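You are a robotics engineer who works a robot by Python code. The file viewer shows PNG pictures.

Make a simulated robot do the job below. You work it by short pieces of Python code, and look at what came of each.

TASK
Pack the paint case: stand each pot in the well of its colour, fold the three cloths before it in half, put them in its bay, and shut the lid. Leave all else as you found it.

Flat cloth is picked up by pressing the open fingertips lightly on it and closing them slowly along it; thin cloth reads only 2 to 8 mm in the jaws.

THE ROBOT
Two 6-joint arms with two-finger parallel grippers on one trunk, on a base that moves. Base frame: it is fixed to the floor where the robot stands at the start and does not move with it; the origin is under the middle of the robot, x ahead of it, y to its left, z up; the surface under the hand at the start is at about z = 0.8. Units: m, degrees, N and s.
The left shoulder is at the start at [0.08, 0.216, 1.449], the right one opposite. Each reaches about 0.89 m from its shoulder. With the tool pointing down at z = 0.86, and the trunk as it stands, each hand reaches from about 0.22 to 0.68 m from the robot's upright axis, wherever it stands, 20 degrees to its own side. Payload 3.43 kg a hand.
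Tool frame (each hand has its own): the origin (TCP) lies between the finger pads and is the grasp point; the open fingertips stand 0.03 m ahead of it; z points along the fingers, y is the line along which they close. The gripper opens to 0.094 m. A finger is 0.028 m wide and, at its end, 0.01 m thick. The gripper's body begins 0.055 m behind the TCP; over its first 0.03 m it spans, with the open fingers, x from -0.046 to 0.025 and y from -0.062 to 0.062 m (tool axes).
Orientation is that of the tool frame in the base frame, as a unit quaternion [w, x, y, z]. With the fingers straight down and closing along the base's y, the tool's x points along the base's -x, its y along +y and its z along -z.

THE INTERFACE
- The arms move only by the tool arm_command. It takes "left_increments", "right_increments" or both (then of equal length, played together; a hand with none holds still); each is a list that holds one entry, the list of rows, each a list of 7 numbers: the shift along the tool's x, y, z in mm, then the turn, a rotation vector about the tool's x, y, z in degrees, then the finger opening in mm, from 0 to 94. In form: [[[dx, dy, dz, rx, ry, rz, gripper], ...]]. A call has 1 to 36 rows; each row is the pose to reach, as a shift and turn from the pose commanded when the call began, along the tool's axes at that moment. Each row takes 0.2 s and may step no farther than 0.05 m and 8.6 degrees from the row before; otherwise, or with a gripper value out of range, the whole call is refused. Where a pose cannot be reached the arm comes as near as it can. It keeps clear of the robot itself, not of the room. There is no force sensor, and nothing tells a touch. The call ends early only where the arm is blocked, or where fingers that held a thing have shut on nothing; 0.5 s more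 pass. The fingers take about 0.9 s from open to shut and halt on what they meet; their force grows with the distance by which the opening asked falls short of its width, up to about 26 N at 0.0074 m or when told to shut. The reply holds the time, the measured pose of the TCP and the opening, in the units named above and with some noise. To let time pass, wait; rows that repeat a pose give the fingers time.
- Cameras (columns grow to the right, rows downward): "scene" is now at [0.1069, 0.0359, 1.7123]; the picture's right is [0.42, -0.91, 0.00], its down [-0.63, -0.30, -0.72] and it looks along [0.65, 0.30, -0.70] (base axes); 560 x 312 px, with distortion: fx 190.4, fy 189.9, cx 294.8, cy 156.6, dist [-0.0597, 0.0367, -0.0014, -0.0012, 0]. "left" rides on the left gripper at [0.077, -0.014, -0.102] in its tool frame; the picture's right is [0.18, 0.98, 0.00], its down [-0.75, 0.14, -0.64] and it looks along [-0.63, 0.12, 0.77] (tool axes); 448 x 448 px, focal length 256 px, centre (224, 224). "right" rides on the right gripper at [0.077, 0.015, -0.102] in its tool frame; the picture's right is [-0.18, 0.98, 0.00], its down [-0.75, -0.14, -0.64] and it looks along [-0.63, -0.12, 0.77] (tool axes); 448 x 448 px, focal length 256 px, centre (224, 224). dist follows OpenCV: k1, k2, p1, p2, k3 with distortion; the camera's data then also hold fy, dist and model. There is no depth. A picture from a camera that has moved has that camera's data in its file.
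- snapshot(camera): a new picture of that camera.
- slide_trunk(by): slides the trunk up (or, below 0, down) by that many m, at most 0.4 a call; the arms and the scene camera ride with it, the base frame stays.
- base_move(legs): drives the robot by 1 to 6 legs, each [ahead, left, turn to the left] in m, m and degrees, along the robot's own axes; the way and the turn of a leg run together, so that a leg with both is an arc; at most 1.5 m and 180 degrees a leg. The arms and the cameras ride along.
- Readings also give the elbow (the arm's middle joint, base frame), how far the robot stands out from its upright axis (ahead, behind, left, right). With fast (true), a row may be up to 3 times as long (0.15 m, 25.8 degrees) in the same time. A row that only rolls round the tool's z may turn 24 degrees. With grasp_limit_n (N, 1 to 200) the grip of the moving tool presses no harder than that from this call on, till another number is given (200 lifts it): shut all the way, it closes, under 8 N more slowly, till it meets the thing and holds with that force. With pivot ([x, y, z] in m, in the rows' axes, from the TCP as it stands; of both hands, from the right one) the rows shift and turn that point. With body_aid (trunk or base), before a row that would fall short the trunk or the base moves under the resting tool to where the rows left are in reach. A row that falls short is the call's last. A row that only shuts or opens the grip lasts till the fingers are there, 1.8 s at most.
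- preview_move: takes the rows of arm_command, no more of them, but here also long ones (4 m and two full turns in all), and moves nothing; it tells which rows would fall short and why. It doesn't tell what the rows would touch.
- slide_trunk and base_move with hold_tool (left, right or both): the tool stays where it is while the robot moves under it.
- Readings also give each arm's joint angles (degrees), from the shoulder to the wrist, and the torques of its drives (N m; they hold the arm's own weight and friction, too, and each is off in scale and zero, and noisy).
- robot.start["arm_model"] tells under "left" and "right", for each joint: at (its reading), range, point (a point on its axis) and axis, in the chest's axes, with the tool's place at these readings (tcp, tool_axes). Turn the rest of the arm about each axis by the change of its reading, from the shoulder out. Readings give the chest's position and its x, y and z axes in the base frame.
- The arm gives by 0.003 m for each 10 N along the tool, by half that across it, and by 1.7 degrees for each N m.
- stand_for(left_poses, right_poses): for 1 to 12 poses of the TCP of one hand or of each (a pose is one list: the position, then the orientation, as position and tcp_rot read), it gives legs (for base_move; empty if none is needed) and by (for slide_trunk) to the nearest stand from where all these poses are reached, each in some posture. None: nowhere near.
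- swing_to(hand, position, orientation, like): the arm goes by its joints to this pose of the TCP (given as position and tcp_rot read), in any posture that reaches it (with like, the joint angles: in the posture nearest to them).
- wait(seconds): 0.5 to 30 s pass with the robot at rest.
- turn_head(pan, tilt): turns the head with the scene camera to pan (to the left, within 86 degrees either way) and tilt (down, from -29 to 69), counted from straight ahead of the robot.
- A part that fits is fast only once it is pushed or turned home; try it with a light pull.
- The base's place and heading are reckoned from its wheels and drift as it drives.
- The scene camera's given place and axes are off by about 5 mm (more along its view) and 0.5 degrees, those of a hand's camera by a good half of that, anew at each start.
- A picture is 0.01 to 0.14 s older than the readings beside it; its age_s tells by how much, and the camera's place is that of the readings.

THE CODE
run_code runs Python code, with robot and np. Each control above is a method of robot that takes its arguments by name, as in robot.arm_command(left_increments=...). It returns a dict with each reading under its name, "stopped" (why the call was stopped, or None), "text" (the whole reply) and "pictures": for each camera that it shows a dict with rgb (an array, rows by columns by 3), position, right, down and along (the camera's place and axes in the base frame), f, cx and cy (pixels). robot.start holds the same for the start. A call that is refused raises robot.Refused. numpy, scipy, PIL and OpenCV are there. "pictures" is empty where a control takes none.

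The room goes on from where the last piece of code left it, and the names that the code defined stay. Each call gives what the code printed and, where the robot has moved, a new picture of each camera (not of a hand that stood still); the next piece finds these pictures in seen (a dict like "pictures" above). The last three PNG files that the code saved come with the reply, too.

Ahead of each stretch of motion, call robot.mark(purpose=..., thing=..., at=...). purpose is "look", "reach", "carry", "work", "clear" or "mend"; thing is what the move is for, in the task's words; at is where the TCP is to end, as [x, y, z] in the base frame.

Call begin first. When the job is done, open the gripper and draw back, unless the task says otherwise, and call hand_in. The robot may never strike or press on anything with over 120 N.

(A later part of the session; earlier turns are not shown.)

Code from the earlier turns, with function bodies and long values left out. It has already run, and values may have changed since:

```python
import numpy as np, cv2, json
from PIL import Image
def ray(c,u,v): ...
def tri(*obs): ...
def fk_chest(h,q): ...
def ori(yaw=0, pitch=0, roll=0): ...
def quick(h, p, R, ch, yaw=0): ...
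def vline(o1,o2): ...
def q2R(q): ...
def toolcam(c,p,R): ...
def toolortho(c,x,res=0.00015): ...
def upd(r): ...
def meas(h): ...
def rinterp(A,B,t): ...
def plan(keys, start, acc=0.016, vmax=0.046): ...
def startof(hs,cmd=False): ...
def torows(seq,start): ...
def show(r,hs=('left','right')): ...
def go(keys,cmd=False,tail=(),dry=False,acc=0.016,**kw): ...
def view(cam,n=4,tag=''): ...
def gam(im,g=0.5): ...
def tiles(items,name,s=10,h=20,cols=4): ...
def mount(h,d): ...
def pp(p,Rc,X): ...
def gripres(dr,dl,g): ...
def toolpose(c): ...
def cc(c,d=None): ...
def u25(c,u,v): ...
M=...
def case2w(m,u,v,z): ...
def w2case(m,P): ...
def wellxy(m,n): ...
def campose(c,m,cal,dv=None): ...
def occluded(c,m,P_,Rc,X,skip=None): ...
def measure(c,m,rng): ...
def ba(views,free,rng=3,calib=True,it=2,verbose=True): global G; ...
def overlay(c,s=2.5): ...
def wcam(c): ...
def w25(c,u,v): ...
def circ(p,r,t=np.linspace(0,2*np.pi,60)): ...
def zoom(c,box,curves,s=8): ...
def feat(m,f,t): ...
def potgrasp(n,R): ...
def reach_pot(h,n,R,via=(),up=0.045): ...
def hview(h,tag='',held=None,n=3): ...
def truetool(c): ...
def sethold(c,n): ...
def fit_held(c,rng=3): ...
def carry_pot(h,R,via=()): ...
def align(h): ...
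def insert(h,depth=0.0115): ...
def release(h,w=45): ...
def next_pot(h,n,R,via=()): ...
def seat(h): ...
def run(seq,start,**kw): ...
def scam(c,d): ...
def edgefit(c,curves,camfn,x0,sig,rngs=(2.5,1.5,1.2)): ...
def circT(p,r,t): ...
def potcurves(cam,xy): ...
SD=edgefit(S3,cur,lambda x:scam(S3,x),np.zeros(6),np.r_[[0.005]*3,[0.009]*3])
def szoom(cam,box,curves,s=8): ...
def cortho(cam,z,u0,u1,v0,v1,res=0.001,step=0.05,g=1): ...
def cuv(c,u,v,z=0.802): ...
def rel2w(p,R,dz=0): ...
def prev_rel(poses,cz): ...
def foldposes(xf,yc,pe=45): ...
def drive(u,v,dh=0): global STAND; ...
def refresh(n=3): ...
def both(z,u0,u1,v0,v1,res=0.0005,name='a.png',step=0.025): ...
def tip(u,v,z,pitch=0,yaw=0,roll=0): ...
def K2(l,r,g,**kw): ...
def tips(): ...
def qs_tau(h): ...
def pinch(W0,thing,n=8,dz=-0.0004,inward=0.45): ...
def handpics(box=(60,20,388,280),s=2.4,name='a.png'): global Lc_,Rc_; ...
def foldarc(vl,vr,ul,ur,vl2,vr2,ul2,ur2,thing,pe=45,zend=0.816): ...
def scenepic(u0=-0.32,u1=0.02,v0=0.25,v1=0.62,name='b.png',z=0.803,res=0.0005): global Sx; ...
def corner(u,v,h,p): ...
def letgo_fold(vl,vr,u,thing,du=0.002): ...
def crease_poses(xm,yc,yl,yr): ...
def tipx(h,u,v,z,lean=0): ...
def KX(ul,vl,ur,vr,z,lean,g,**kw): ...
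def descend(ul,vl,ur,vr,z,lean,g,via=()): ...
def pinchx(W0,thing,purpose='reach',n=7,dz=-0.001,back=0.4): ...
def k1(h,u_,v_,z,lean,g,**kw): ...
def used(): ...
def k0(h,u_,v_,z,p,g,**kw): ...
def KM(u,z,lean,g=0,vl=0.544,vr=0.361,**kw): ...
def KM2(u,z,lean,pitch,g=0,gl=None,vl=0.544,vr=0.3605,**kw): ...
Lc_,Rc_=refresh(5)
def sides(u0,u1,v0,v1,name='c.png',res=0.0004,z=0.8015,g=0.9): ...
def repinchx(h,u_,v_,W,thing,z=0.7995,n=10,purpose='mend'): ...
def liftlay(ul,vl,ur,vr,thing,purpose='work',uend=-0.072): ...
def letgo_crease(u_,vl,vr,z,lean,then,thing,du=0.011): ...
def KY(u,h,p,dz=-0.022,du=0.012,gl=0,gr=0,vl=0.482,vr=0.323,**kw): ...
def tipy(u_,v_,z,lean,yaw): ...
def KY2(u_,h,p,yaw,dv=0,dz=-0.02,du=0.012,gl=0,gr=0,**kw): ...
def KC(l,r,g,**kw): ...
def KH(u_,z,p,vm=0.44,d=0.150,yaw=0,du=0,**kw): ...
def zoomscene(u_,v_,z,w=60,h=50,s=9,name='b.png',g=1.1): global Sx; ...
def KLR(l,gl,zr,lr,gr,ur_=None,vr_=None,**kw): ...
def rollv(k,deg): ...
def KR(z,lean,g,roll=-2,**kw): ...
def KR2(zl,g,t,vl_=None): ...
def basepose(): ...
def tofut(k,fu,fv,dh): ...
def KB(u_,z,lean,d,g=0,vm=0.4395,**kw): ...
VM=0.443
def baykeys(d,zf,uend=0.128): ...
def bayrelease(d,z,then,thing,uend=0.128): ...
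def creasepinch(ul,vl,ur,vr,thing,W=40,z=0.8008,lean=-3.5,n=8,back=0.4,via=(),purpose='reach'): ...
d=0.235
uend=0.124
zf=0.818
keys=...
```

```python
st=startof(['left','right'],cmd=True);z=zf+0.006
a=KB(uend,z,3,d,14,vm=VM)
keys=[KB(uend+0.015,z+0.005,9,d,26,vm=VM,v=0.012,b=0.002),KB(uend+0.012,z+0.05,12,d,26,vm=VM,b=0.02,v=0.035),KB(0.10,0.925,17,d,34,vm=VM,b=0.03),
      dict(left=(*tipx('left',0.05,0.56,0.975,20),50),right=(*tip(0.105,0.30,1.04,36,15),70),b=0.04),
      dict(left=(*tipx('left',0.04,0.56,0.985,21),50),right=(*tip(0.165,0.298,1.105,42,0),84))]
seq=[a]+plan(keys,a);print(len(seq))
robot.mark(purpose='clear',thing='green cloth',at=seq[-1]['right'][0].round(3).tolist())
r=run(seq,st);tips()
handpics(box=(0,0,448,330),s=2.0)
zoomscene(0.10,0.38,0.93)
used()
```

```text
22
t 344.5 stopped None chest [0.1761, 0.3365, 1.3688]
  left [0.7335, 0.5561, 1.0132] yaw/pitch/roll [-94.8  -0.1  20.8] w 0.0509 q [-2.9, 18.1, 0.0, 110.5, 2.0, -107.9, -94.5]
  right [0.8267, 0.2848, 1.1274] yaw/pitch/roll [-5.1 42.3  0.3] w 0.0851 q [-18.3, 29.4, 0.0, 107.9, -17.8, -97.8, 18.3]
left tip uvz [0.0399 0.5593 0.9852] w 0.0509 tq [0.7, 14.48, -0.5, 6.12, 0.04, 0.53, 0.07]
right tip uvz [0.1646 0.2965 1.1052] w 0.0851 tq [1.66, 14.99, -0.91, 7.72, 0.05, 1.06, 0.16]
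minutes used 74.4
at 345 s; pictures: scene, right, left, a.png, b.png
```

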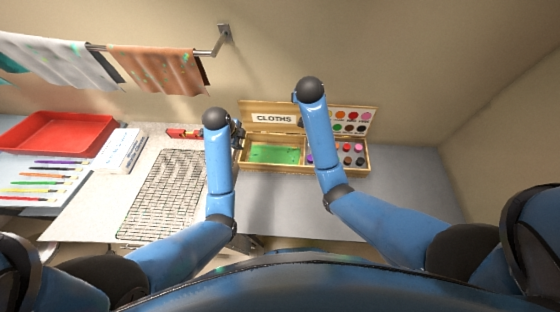

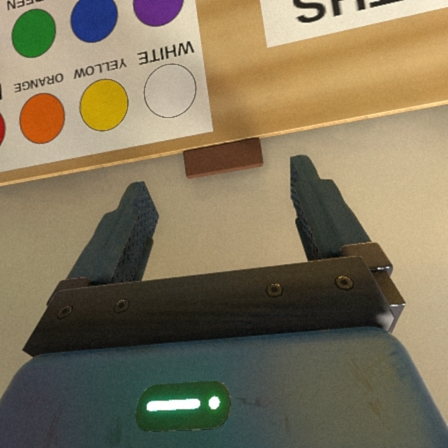

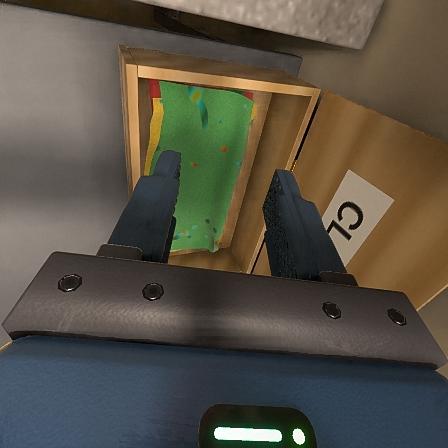

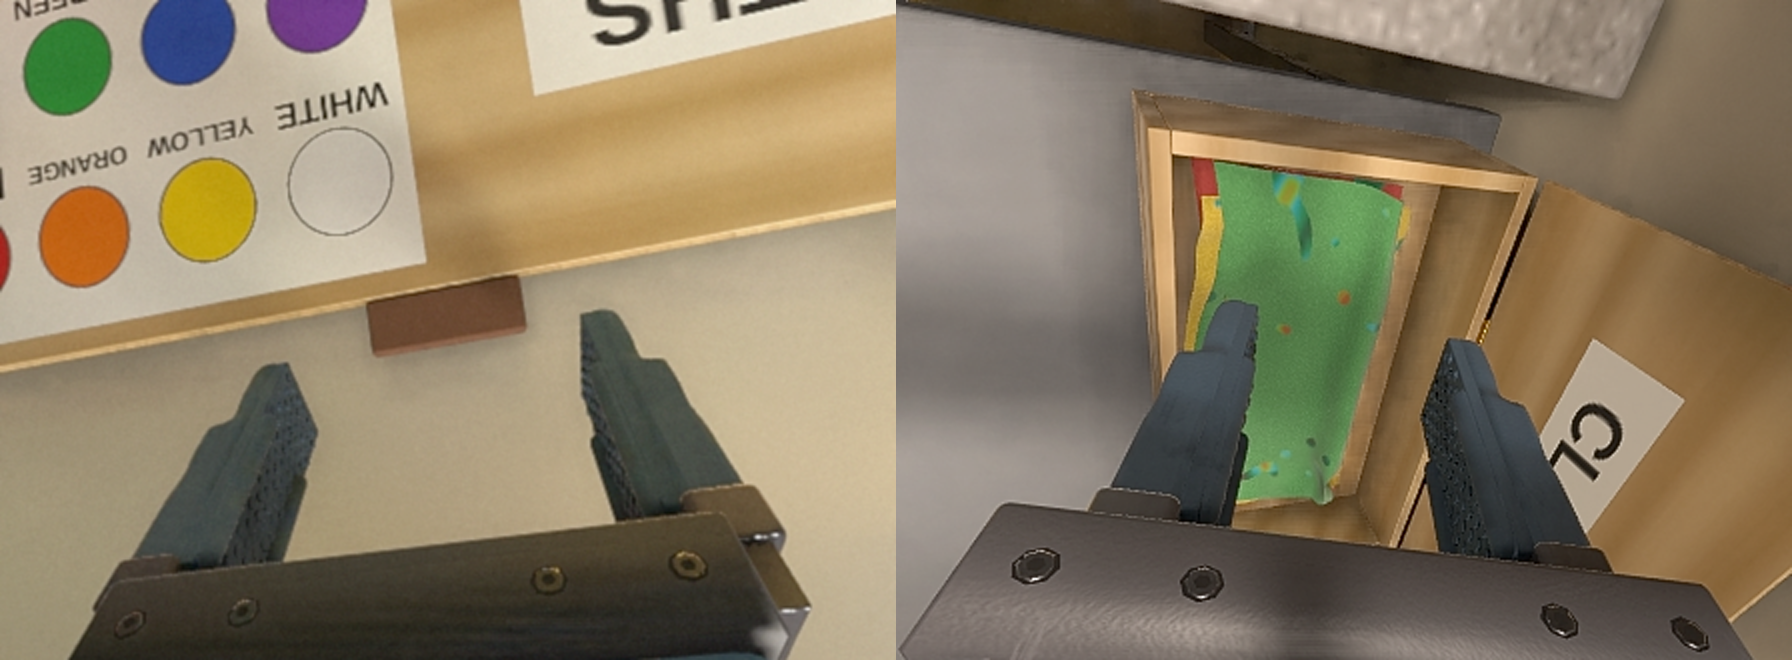

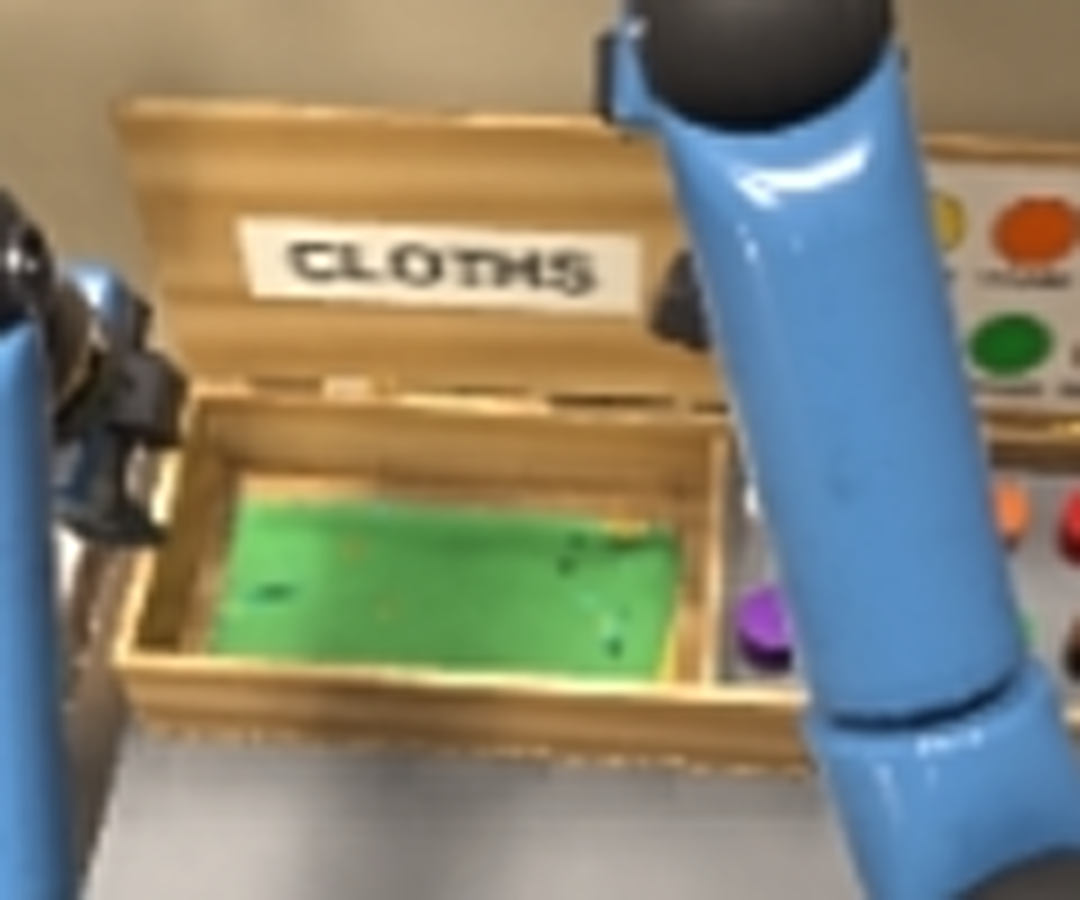

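```python
Rc=cc(hview('right','',n=6))
Image.fromarray(cv2.resize(gam(Rc['rgb'],0.8)[120:200,165:285],None,fx=10,fy=10,interpolation=cv2.INTER_CUBIC)).save('a.png')
def cray(c,x,y):
    o,dd=ray(c,x,y);a=np.array([*w2case(M,o),o[2]]);b=np.array([*w2case(M,o+dd),(o+dd)[2]]);return a,b-a
for nm,(x,y) in dict(edgeL=(183,149),edgeR=(259,135.5),baseL=(184,151),baseR=(259,138),topL=(186.5,175.5),topR=(262,162),backL=(188,178),backR=(263,165)).items():
    o,dd=cray(Rc,x,y)
    print(nm,[np.round(o+dd*(uu-o[0])/dd[0],4).tolist() for uu in (0.195,0.203,0.211)])
print(o)
# lid's left edge from the left camera
Lc=cc(hview('left','',n=4))
for x,y in((325,91),(380,115),(440,141)):
    o,dd=cray(Lc,x,y);print(np.round(o+dd*(0.5935-o[1])/dd[1],4))
```

```text
edgeL [[0.195, 0.2689, 1.0601], [0.203, 0.2669, 1.0562], [0.211, 0.2648, 1.0523]]
edgeR [[0.195, 0.3274, 1.0604], [0.203, 0.3279, 1.0565], [0.211, 0.3285, 1.0526]]
baseL [[0.195, 0.2695, 1.0618], [0.203, 0.2675, 1.058], [0.211, 0.2655, 1.0542]]
baseR [[0.195, 0.3271, 1.0623], [0.203, 0.3277, 1.0585], [0.211, 0.3282, 1.0547]]
topL [[0.195, 0.2694, 1.0815], [0.203, 0.2674, 1.0786], [0.211, 0.2654, 1.0756]]
topR [[0.195, 0.3267, 1.081], [0.203, 0.3272, 1.078], [0.211, 0.3277, 1.075]]
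backL [[0.195, 0.2704, 1.0837], [0.203, 0.2684, 1.0808], [0.211, 0.2664, 1.078]]
backR [[0.195, 0.3271, 1.0834], [0.203, 0.3276, 1.0805], [0.211, 0.3281, 1.0776]]
[0.0129 0.3154 1.1486]
[0.1766 0.5935 0.8864]
[0.1851 0.5935 0.9477]
[0.1922 0.5935 0.9956]
at 345 s; pictures: a.png
```

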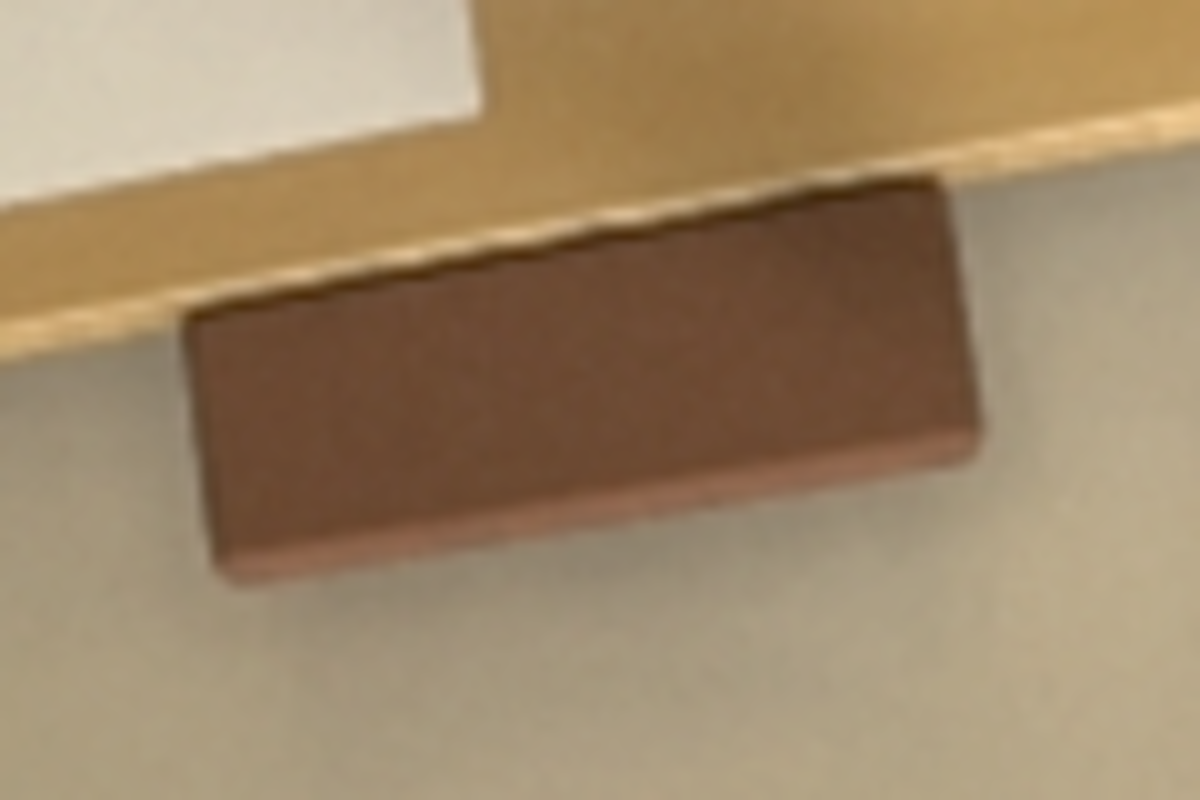

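```python
H=np.array([0.179,0.8795]);P0=np.array([0.2062,1.0712]);VT=0.2975
def lidk(phi,pitch,g,off=0.005,**kw):
    a=np.radians(phi);q=P0-H;p=H+[q[0]*np.cos(a)-q[1]*np.sin(a),q[0]*np.sin(a)+q[1]*np.cos(a)]
    t=p+off*np.array([np.sin(np.radians(pitch)),-np.cos(np.radians(pitch))])
    return dict(right=(*tip(t[0],VT,t[1],pitch,0),g),**kw)
def lpitch(phi): return 37+(60-37)*phi/97
st=startof(['left','right'],cmd=True)
lrest=(*tipx('left',-0.125,0.56,0.96,27),50)
keys=[dict(lidk(0,37,84,off=-0.02),left=(*tipx('left',-0.10,0.56,0.967,26),50),b=0.01,v=0.04),dict(lidk(0,37,84),left=lrest,v=0.008)]
seq=plan(keys,st)
arc=[dict(lidk(p,lpitch(p),60),left=lrest) for p in np.linspace(0,98,15)[1:]]
print(len(seq),robot.preview_move(**torows(seq+arc,st))['text'])
robot.mark(purpose='reach',thing='lid',at=seq[-1]['right'][0].round(3).tolist())
r=run(seq,st);tips()
handpics(box=(0,0,448,330),s=2.0)
```

```text
9 every row is in reach
t 347.0 stopped None chest [0.1753, 0.3366, 1.3689]
  left [0.5653, 0.57, 0.9873] yaw/pitch/roll [-94.8  -0.2  27. ] w 0.0509 q [1.4, -12.6, 0.0, 139.9, 4.4, -100.6, -98.1]
  right [0.8724, 0.2814, 1.0936] yaw/pitch/roll [-4.6 37.2 -0. ] w 0.0851 q [-15.3, 34.3, 0.0, 93.8, -14.0, -93.2, 18.3]
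left tip uvz [-0.1259  0.5594  0.9606] w 0.0509 tq [0.68, 4.83, -0.49, 6.19, 0.05, 0.55, 0.07]
right tip uvz [0.2084 0.2969 1.0697] w 0.0851 tq [1.81, 14.6, -0.56, 6.56, 0.24, 0.37, 0.25]
at 347 s; pictures: scene, right, left, a.png
```

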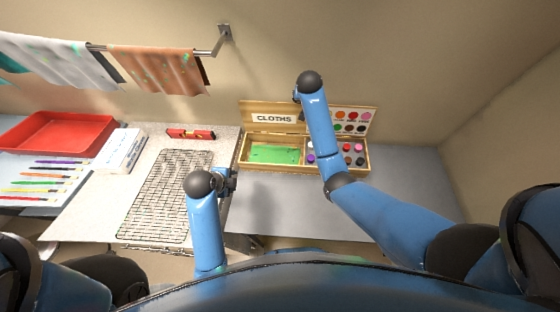

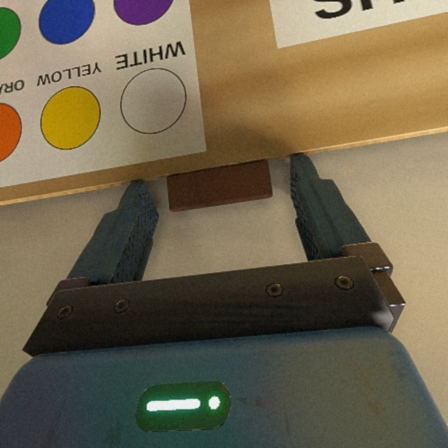

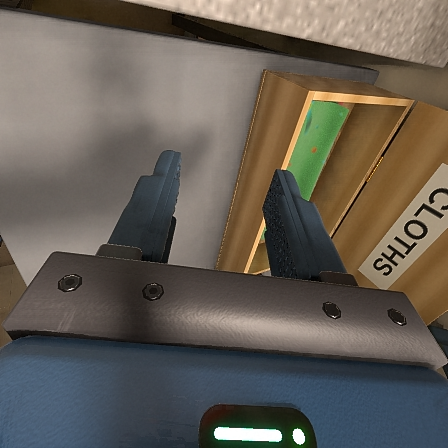

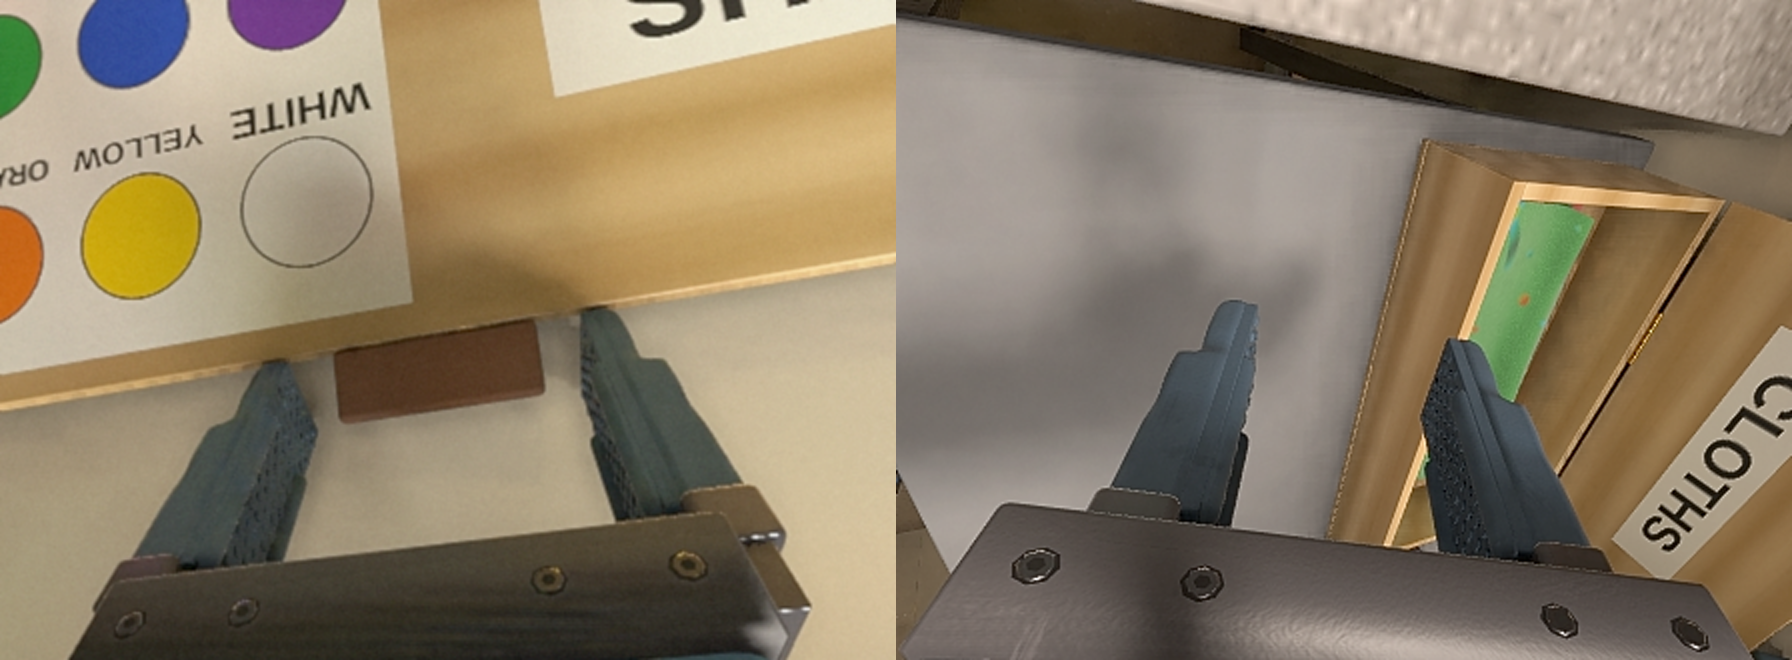

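```python
Rc2=cc(Rc_)
for nm,a_,b_ in (('baseL',(183.2,151.3),(167.3,175.3)),('baseR',(259,137.6),(267.8,159.8)),('topL',(186.3,175.3),(169.3,207.3)),('topR',(262.5,162),(272,193.8))):
    p,e=tri((Rc,*a_),(Rc2,*b_));print(nm,np.round([*w2case(M,p),p[2]],4),e)
P0=np.array([0.2062,1.0742])
robot.mark(purpose='reach',thing='lid',at=lidk(0,37,0)['right'][0].round(3).tolist())
st=startof(['right'],cmd=True)
seq=[lidk(0,37,72),lidk(0,37,62),lidk(0,37,50),lidk(0,37,45),lidk(0,37,45)]
r=run(seq,st,grasp_limit_n=16);tips()
```

```text
baseL [0.199  0.2678 1.0596] [0.0004, 0.0004]
baseR [0.1787 0.3261 1.0697] [0.0001, 0.0001]
topL [0.1967 0.2688 1.0805] [0.0002, 0.0002]
topR [0.1824 0.3261 1.0859] [0.0002, 0.0002]
t 349.1 stopped None chest [0.1762, 0.3371, 1.3688]
  right [0.873, 0.2822, 1.0941] yaw/pitch/roll [-4.5 36.9  0. ] w 0.0599 q [-15.3, 34.5, 0.0, 93.8, -13.8, -93.5, 18.2]
left tip uvz [-0.1253  0.5599  0.9602] w 0.0509 tq [0.78, 4.46, -0.49, 6.37, 0.09, 0.64, 0.06]
right tip uvz [0.2088 0.2978 1.0701] w 0.0599 tq [2.91, 18.26, -0.7, 8.58, -0.63, 0.93, 0.2]
at 349 s; pictures: scene, right
```

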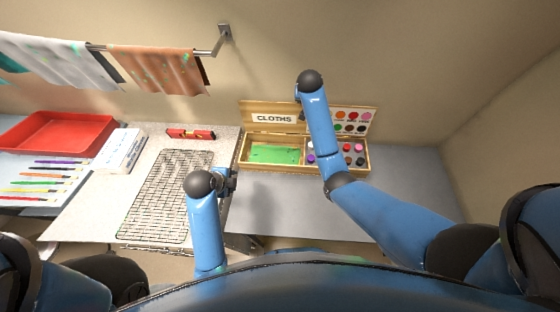

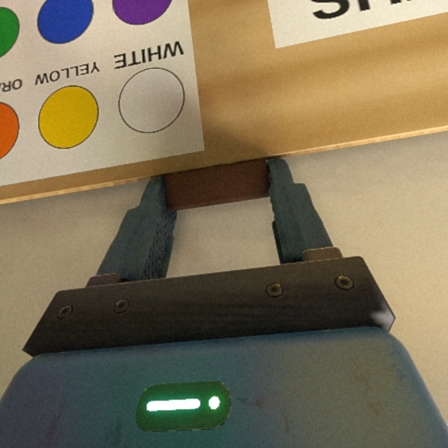

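```python
H=np.array([0.180,0.880])
st=startof(['right'],cmd=True)
ph=[1,3.5,8,14,21,28,35,42,49,56,63,70,76,81,84.5,86]
seq=[lidk(p,lpitch(p),45) for p in ph]
robot.mark(purpose='work',thing='lid',at=lidk(97,60,45)['right'][0].round(3).tolist())
r=run(seq,st);tips()
handpics(box=(0,0,448,330),s=2.0)
```

```text
t 352.6 stopped None chest [0.1773, 0.3362, 1.3688]
  right [0.6518, 0.2997, 0.9332] yaw/pitch/roll [-4.7 57.7  0.2] w 0.0599 q [-38.2, -11.7, 0.0, 115.0, -43.2, -63.5, 52.1]
left tip uvz [-0.1244  0.5593  0.96  ] w 0.0509 tq [0.66, 4.54, -0.42, 6.44, 0.05, 0.6, 0.05]
right tip uvz [-0.0057  0.2972  0.9172] w 0.0599 tq [1.14, 3.08, -0.54, 9.99, -0.35, 0.31, 0.18]
at 353 s; pictures: scene, right, a.png
```

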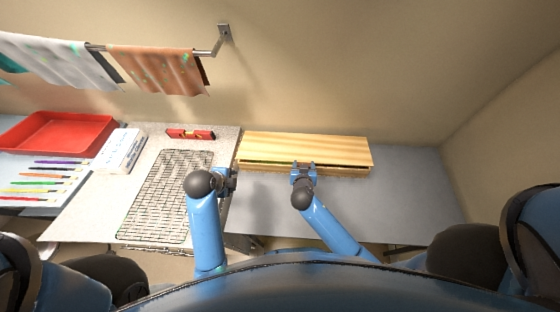

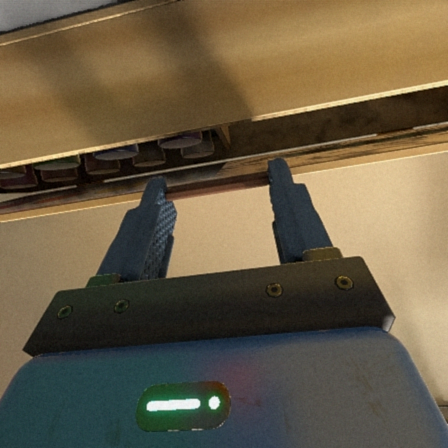

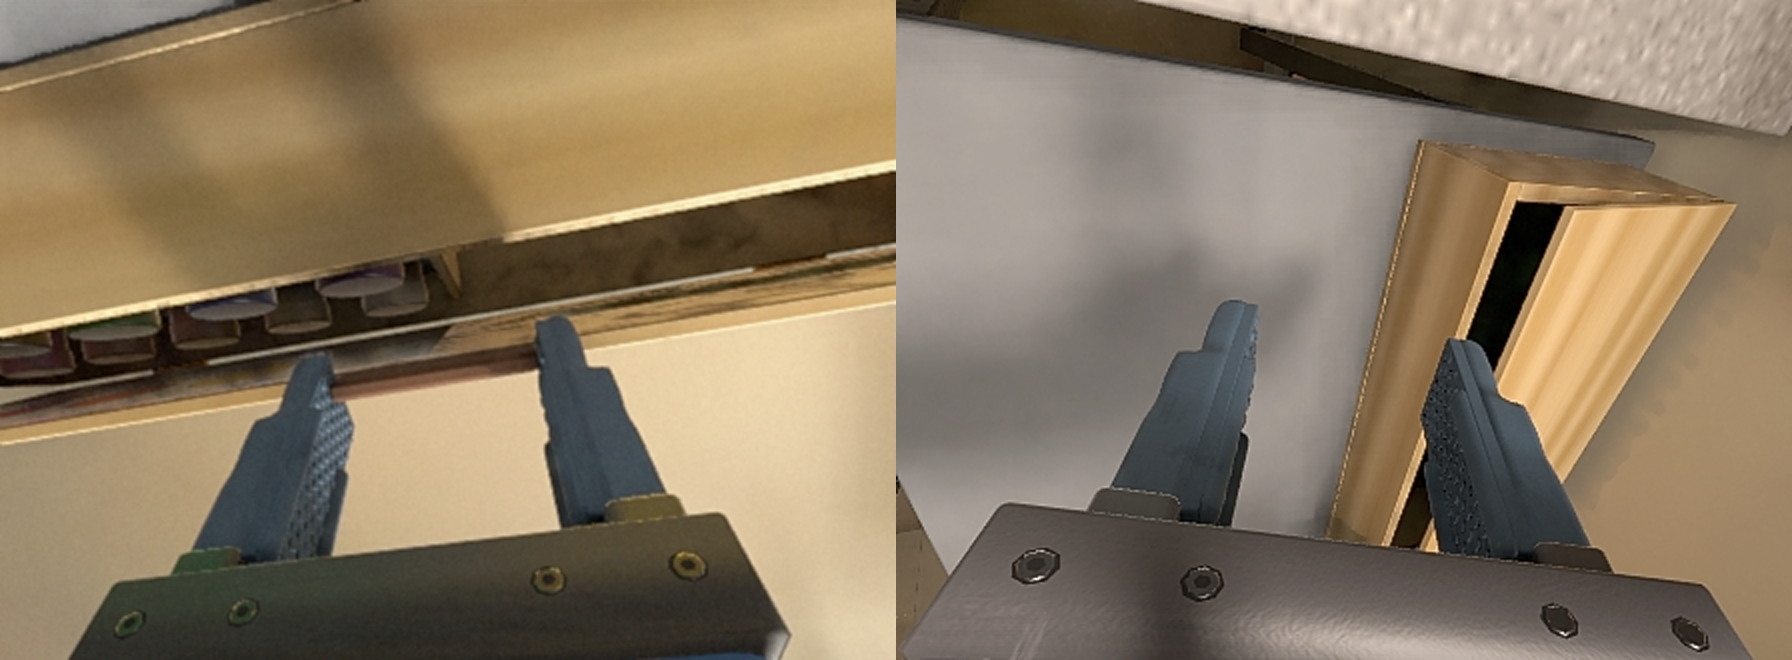

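```python
st=startof(['right'],cmd=True)
ph=[87.5,90,92.5,94.5,96,97.2,98.2,98.8,98.8]
seq=[lidk(p,lpitch(p),45) for p in ph]
print(np.round([*w2case(M,seq[-1]['right'][0]+0.03*seq[-1]['right'][1][:,2]),(seq[-1]['right'][0]+0.03*seq[-1]['right'][1][:,2])[2]],4))
robot.mark(purpose='work',thing='lid',at=seq[-1]['right'][0].round(3).tolist())
r=run(seq,st);tips()
handpics(box=(0,0,448,330),s=2.0)
```

```text
[-0.0116  0.2975  0.8737]
t 354.5 stopped None chest [0.1747, 0.3362, 1.369]
  right [0.6453, 0.3003, 0.8947] yaw/pitch/roll [-4.3 61.2 -0.1] w 0.0599 q [-40.0, -13.2, 0.0, 107.2, -51.5, -56.6, 62.8]
left tip uvz [-0.1262  0.559   0.9606] w 0.0509 tq [0.75, 4.58, -0.54, 6.4, 0.09, 0.65, 0.07]
right tip uvz [-0.0113  0.2972  0.8803] w 0.0599 tq [0.08, -1.3, -0.9, 3.42, 1.38, 0.09, 0.32]
at 355 s; pictures: scene, right, a.png
```

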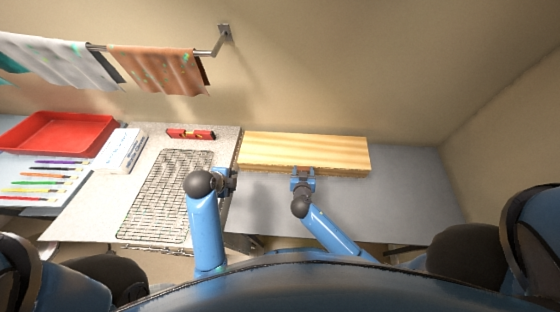

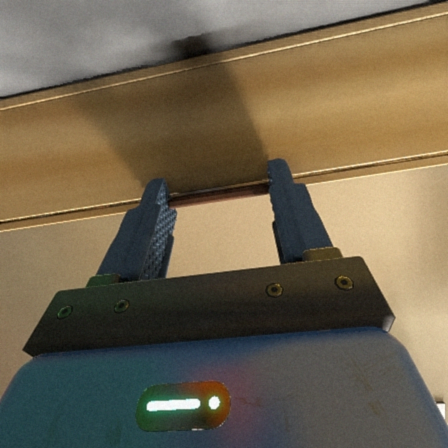

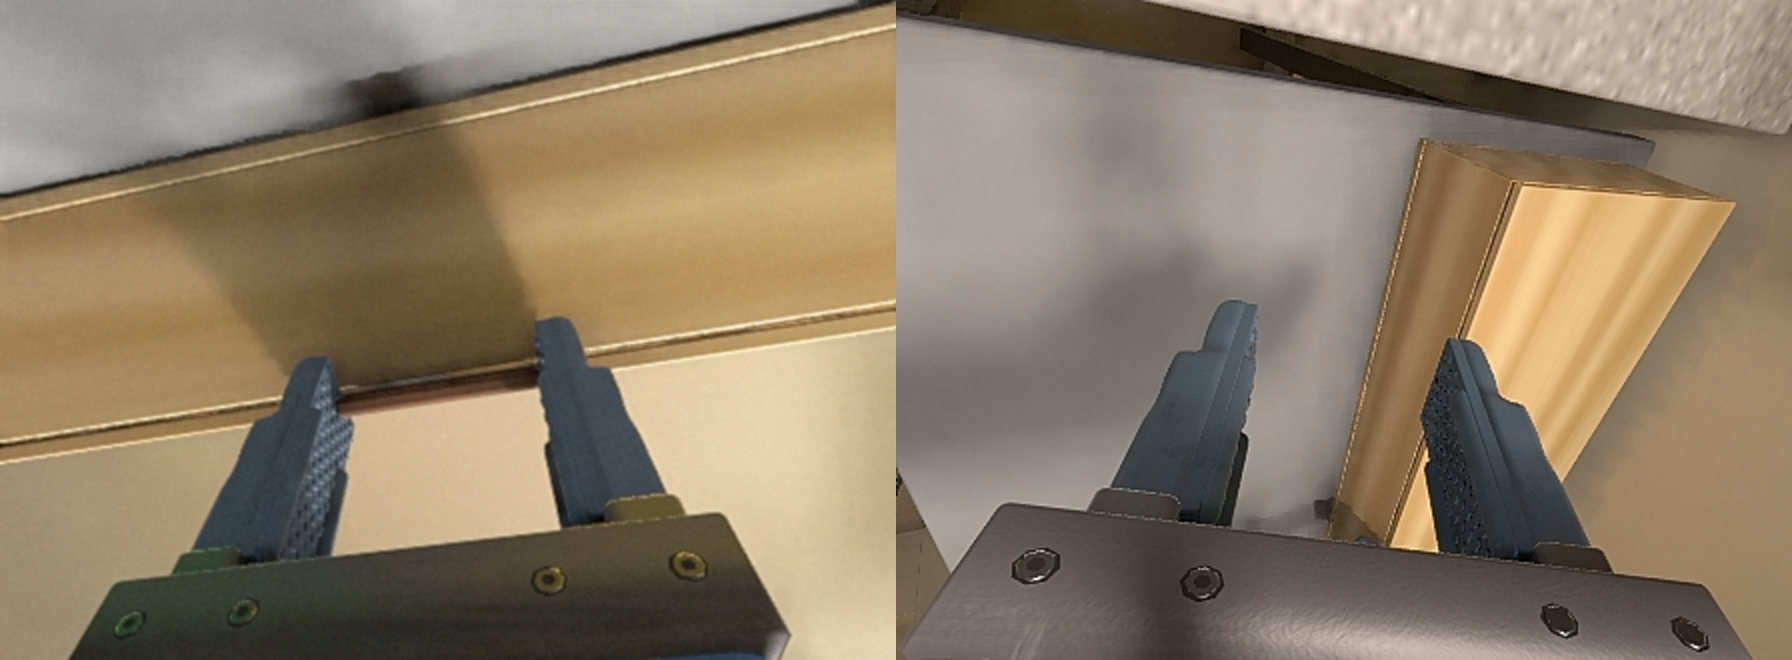

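```python
st=startof(['right'],cmd=True)
k=lambda u_,z_,p,g,**kw: dict(right=(*tip(u_,VT,z_,p,0),g),**kw)
seq=[k(-0.0116,0.879,60.5,58),k(-0.012,0.880,60.5,72),k(-0.012,0.880,60.5,84)]
seq+=plan([k(-0.045,0.898,58,84,v=0.02,b=0.015),dict(right=(*tip(-0.11,0.26,0.945,42,0),84))],seq[-1])
robot.mark(purpose='clear',thing='lid',at=seq[-1]['right'][0].round(3).tolist())
r=run(seq,st);tips()
handpics(box=(0,0,448,330),s=2.0)
Sx=scam(view('scene',6),SD)
S00=robot.start['pictures']['scene']['rgb']
Image.fromarray(np.vstack([cv2.resize(S00,None,fx=2.2,fy=2.2,interpolation=cv2.INTER_CUBIC),cv2.resize(Sx['rgb'],None,fx=2.2,fy=2.2,interpolation=cv2.INTER_CUBIC)])).save('b.png')
Image.fromarray(cortho(Sx,0.887,-0.1,0.26,-0.08,0.68,0.0007,0.05)).save('c.png')
used()
```

```text
t 357.3 stopped None chest [0.1758, 0.3365, 1.3688]
  right [0.5494, 0.2704, 0.9672] yaw/pitch/roll [-4.6 42.2  0. ] w 0.0839 q [-43.7, -20.5, 0.0, 135.9, -31.9, -86.7, 45.5]
left tip uvz [-0.1255  0.5594  0.9605] w 0.0509 tq [0.73, 4.46, -0.56, 6.4, 0.07, 0.64, 0.06]
right tip uvz [-0.1106  0.2595  0.945 ] w 0.0839 tq [1.56, 1.32, -0.82, 8.29, -0.44, 0.85, 0.25]
minutes used 77.5
at 357 s; pictures: scene, right, a.png, b.png, c.png
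```

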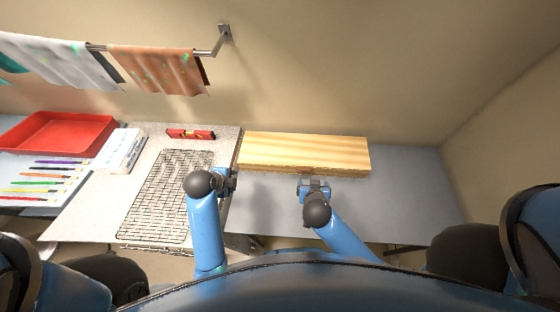

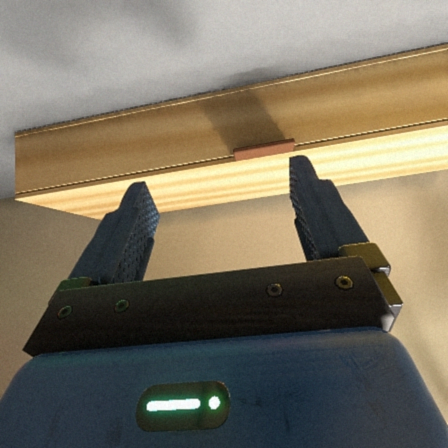

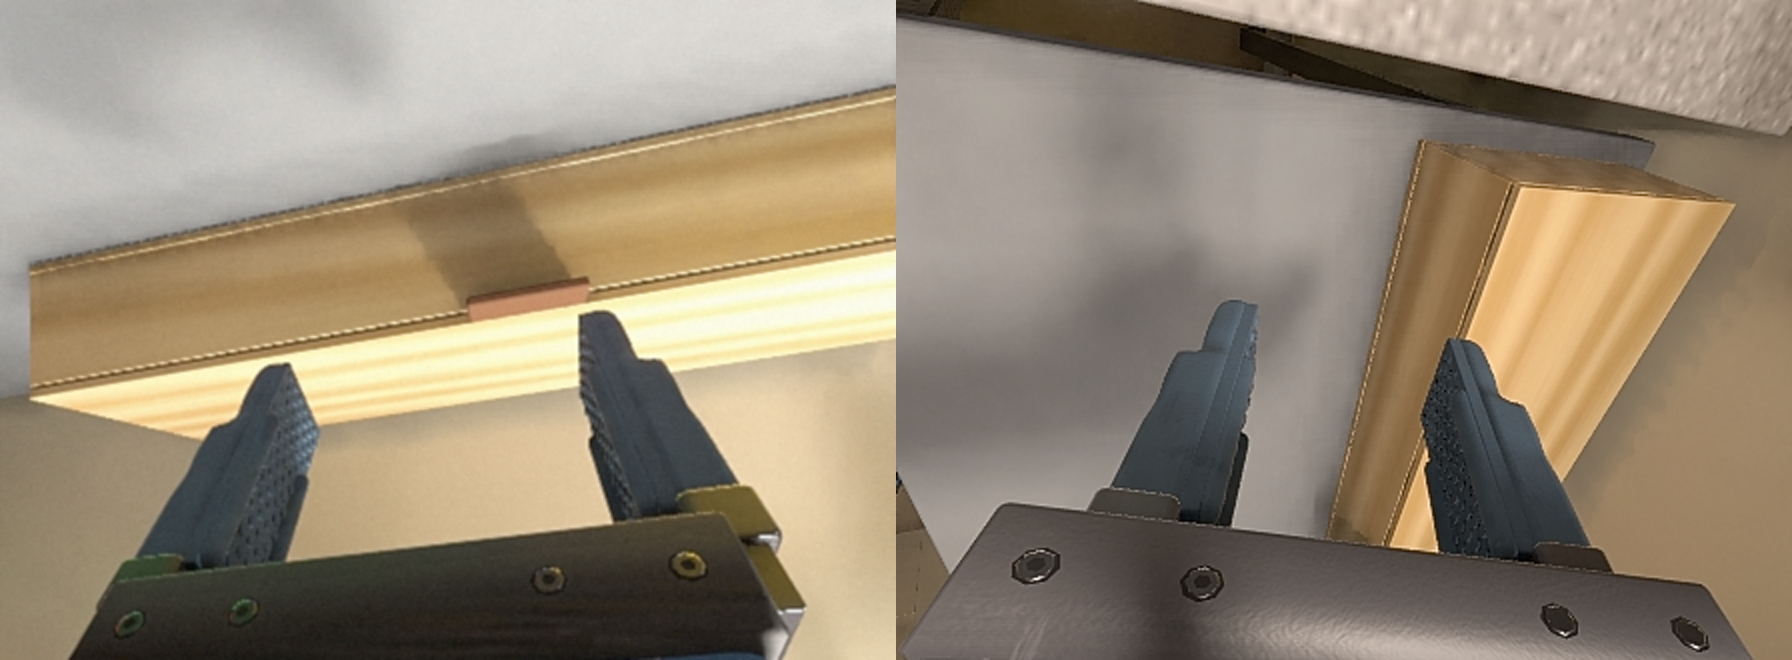

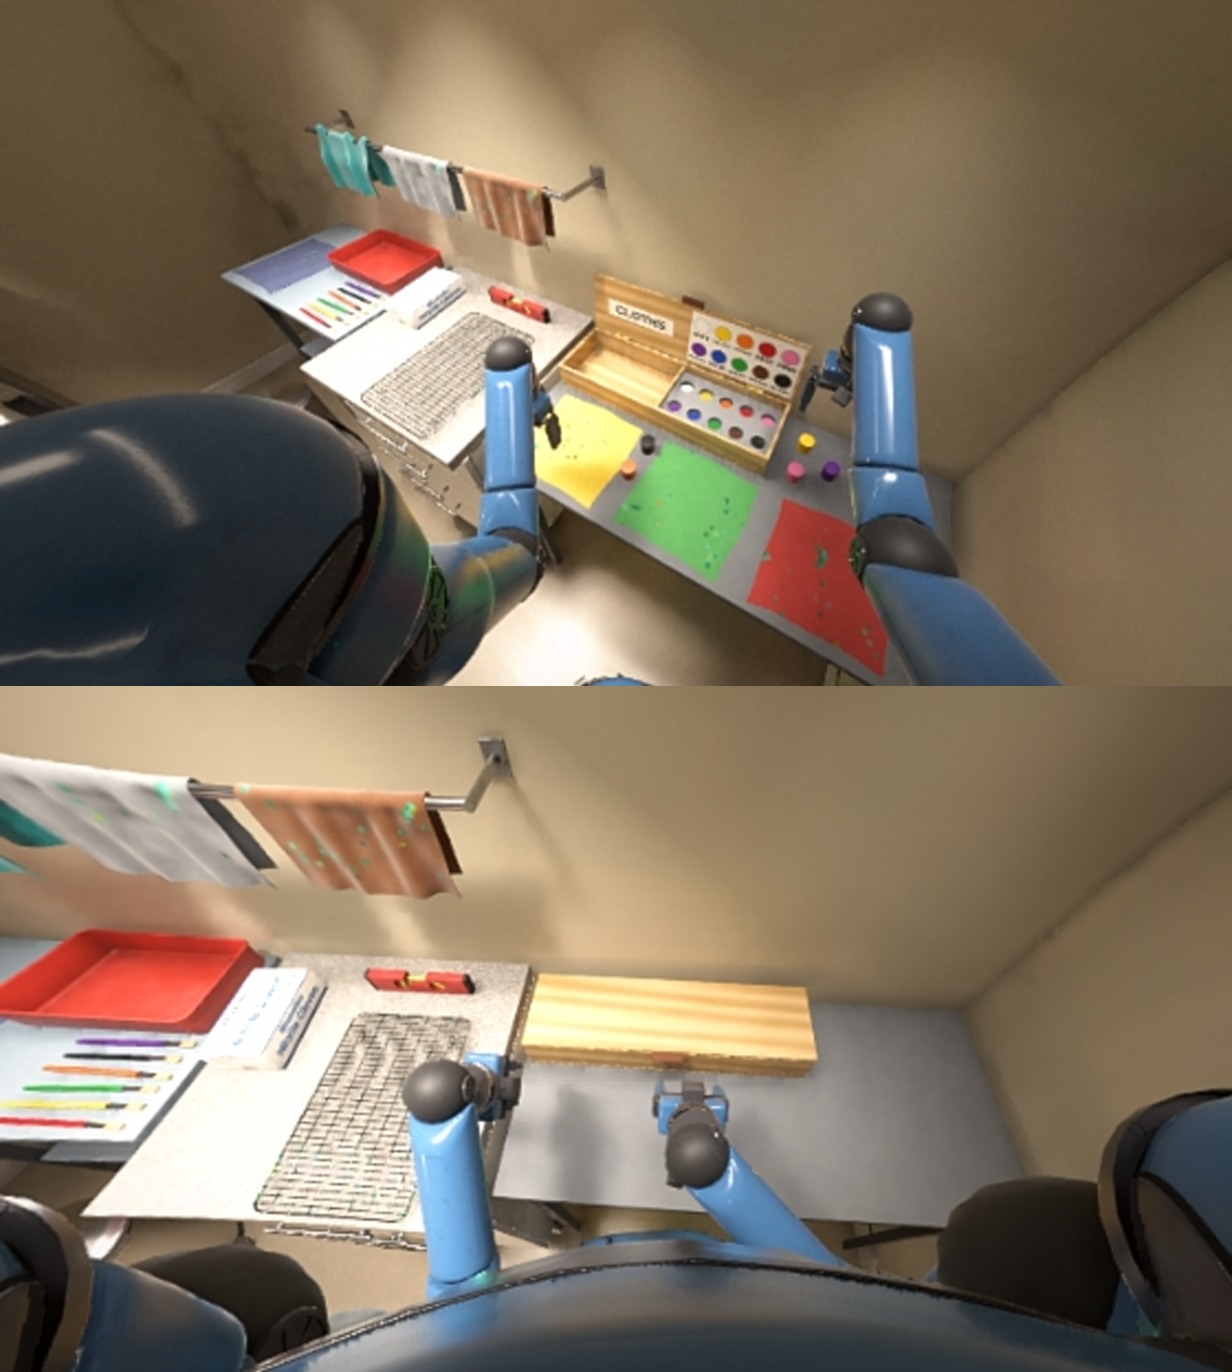

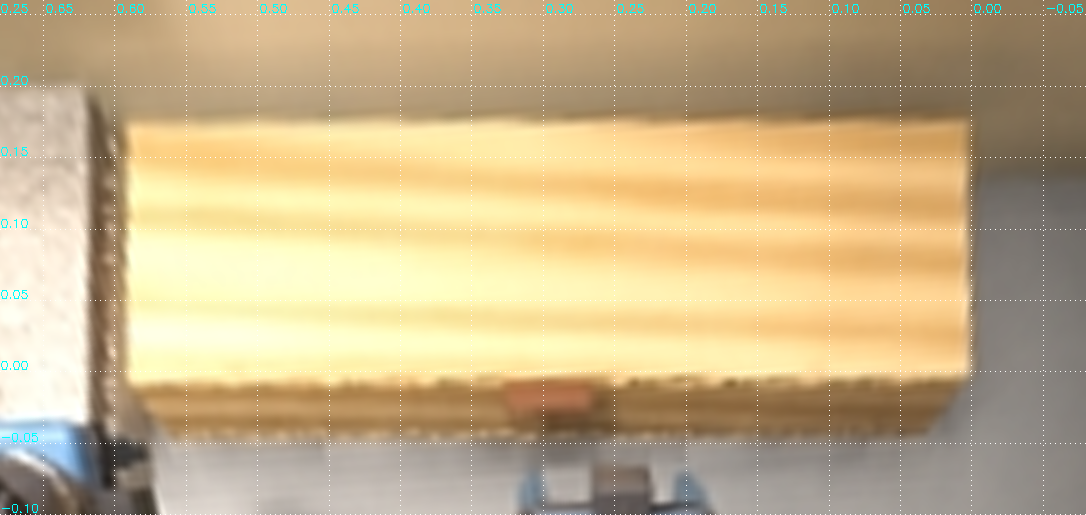

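Request:
hand_in()

```text
Handed in.
```

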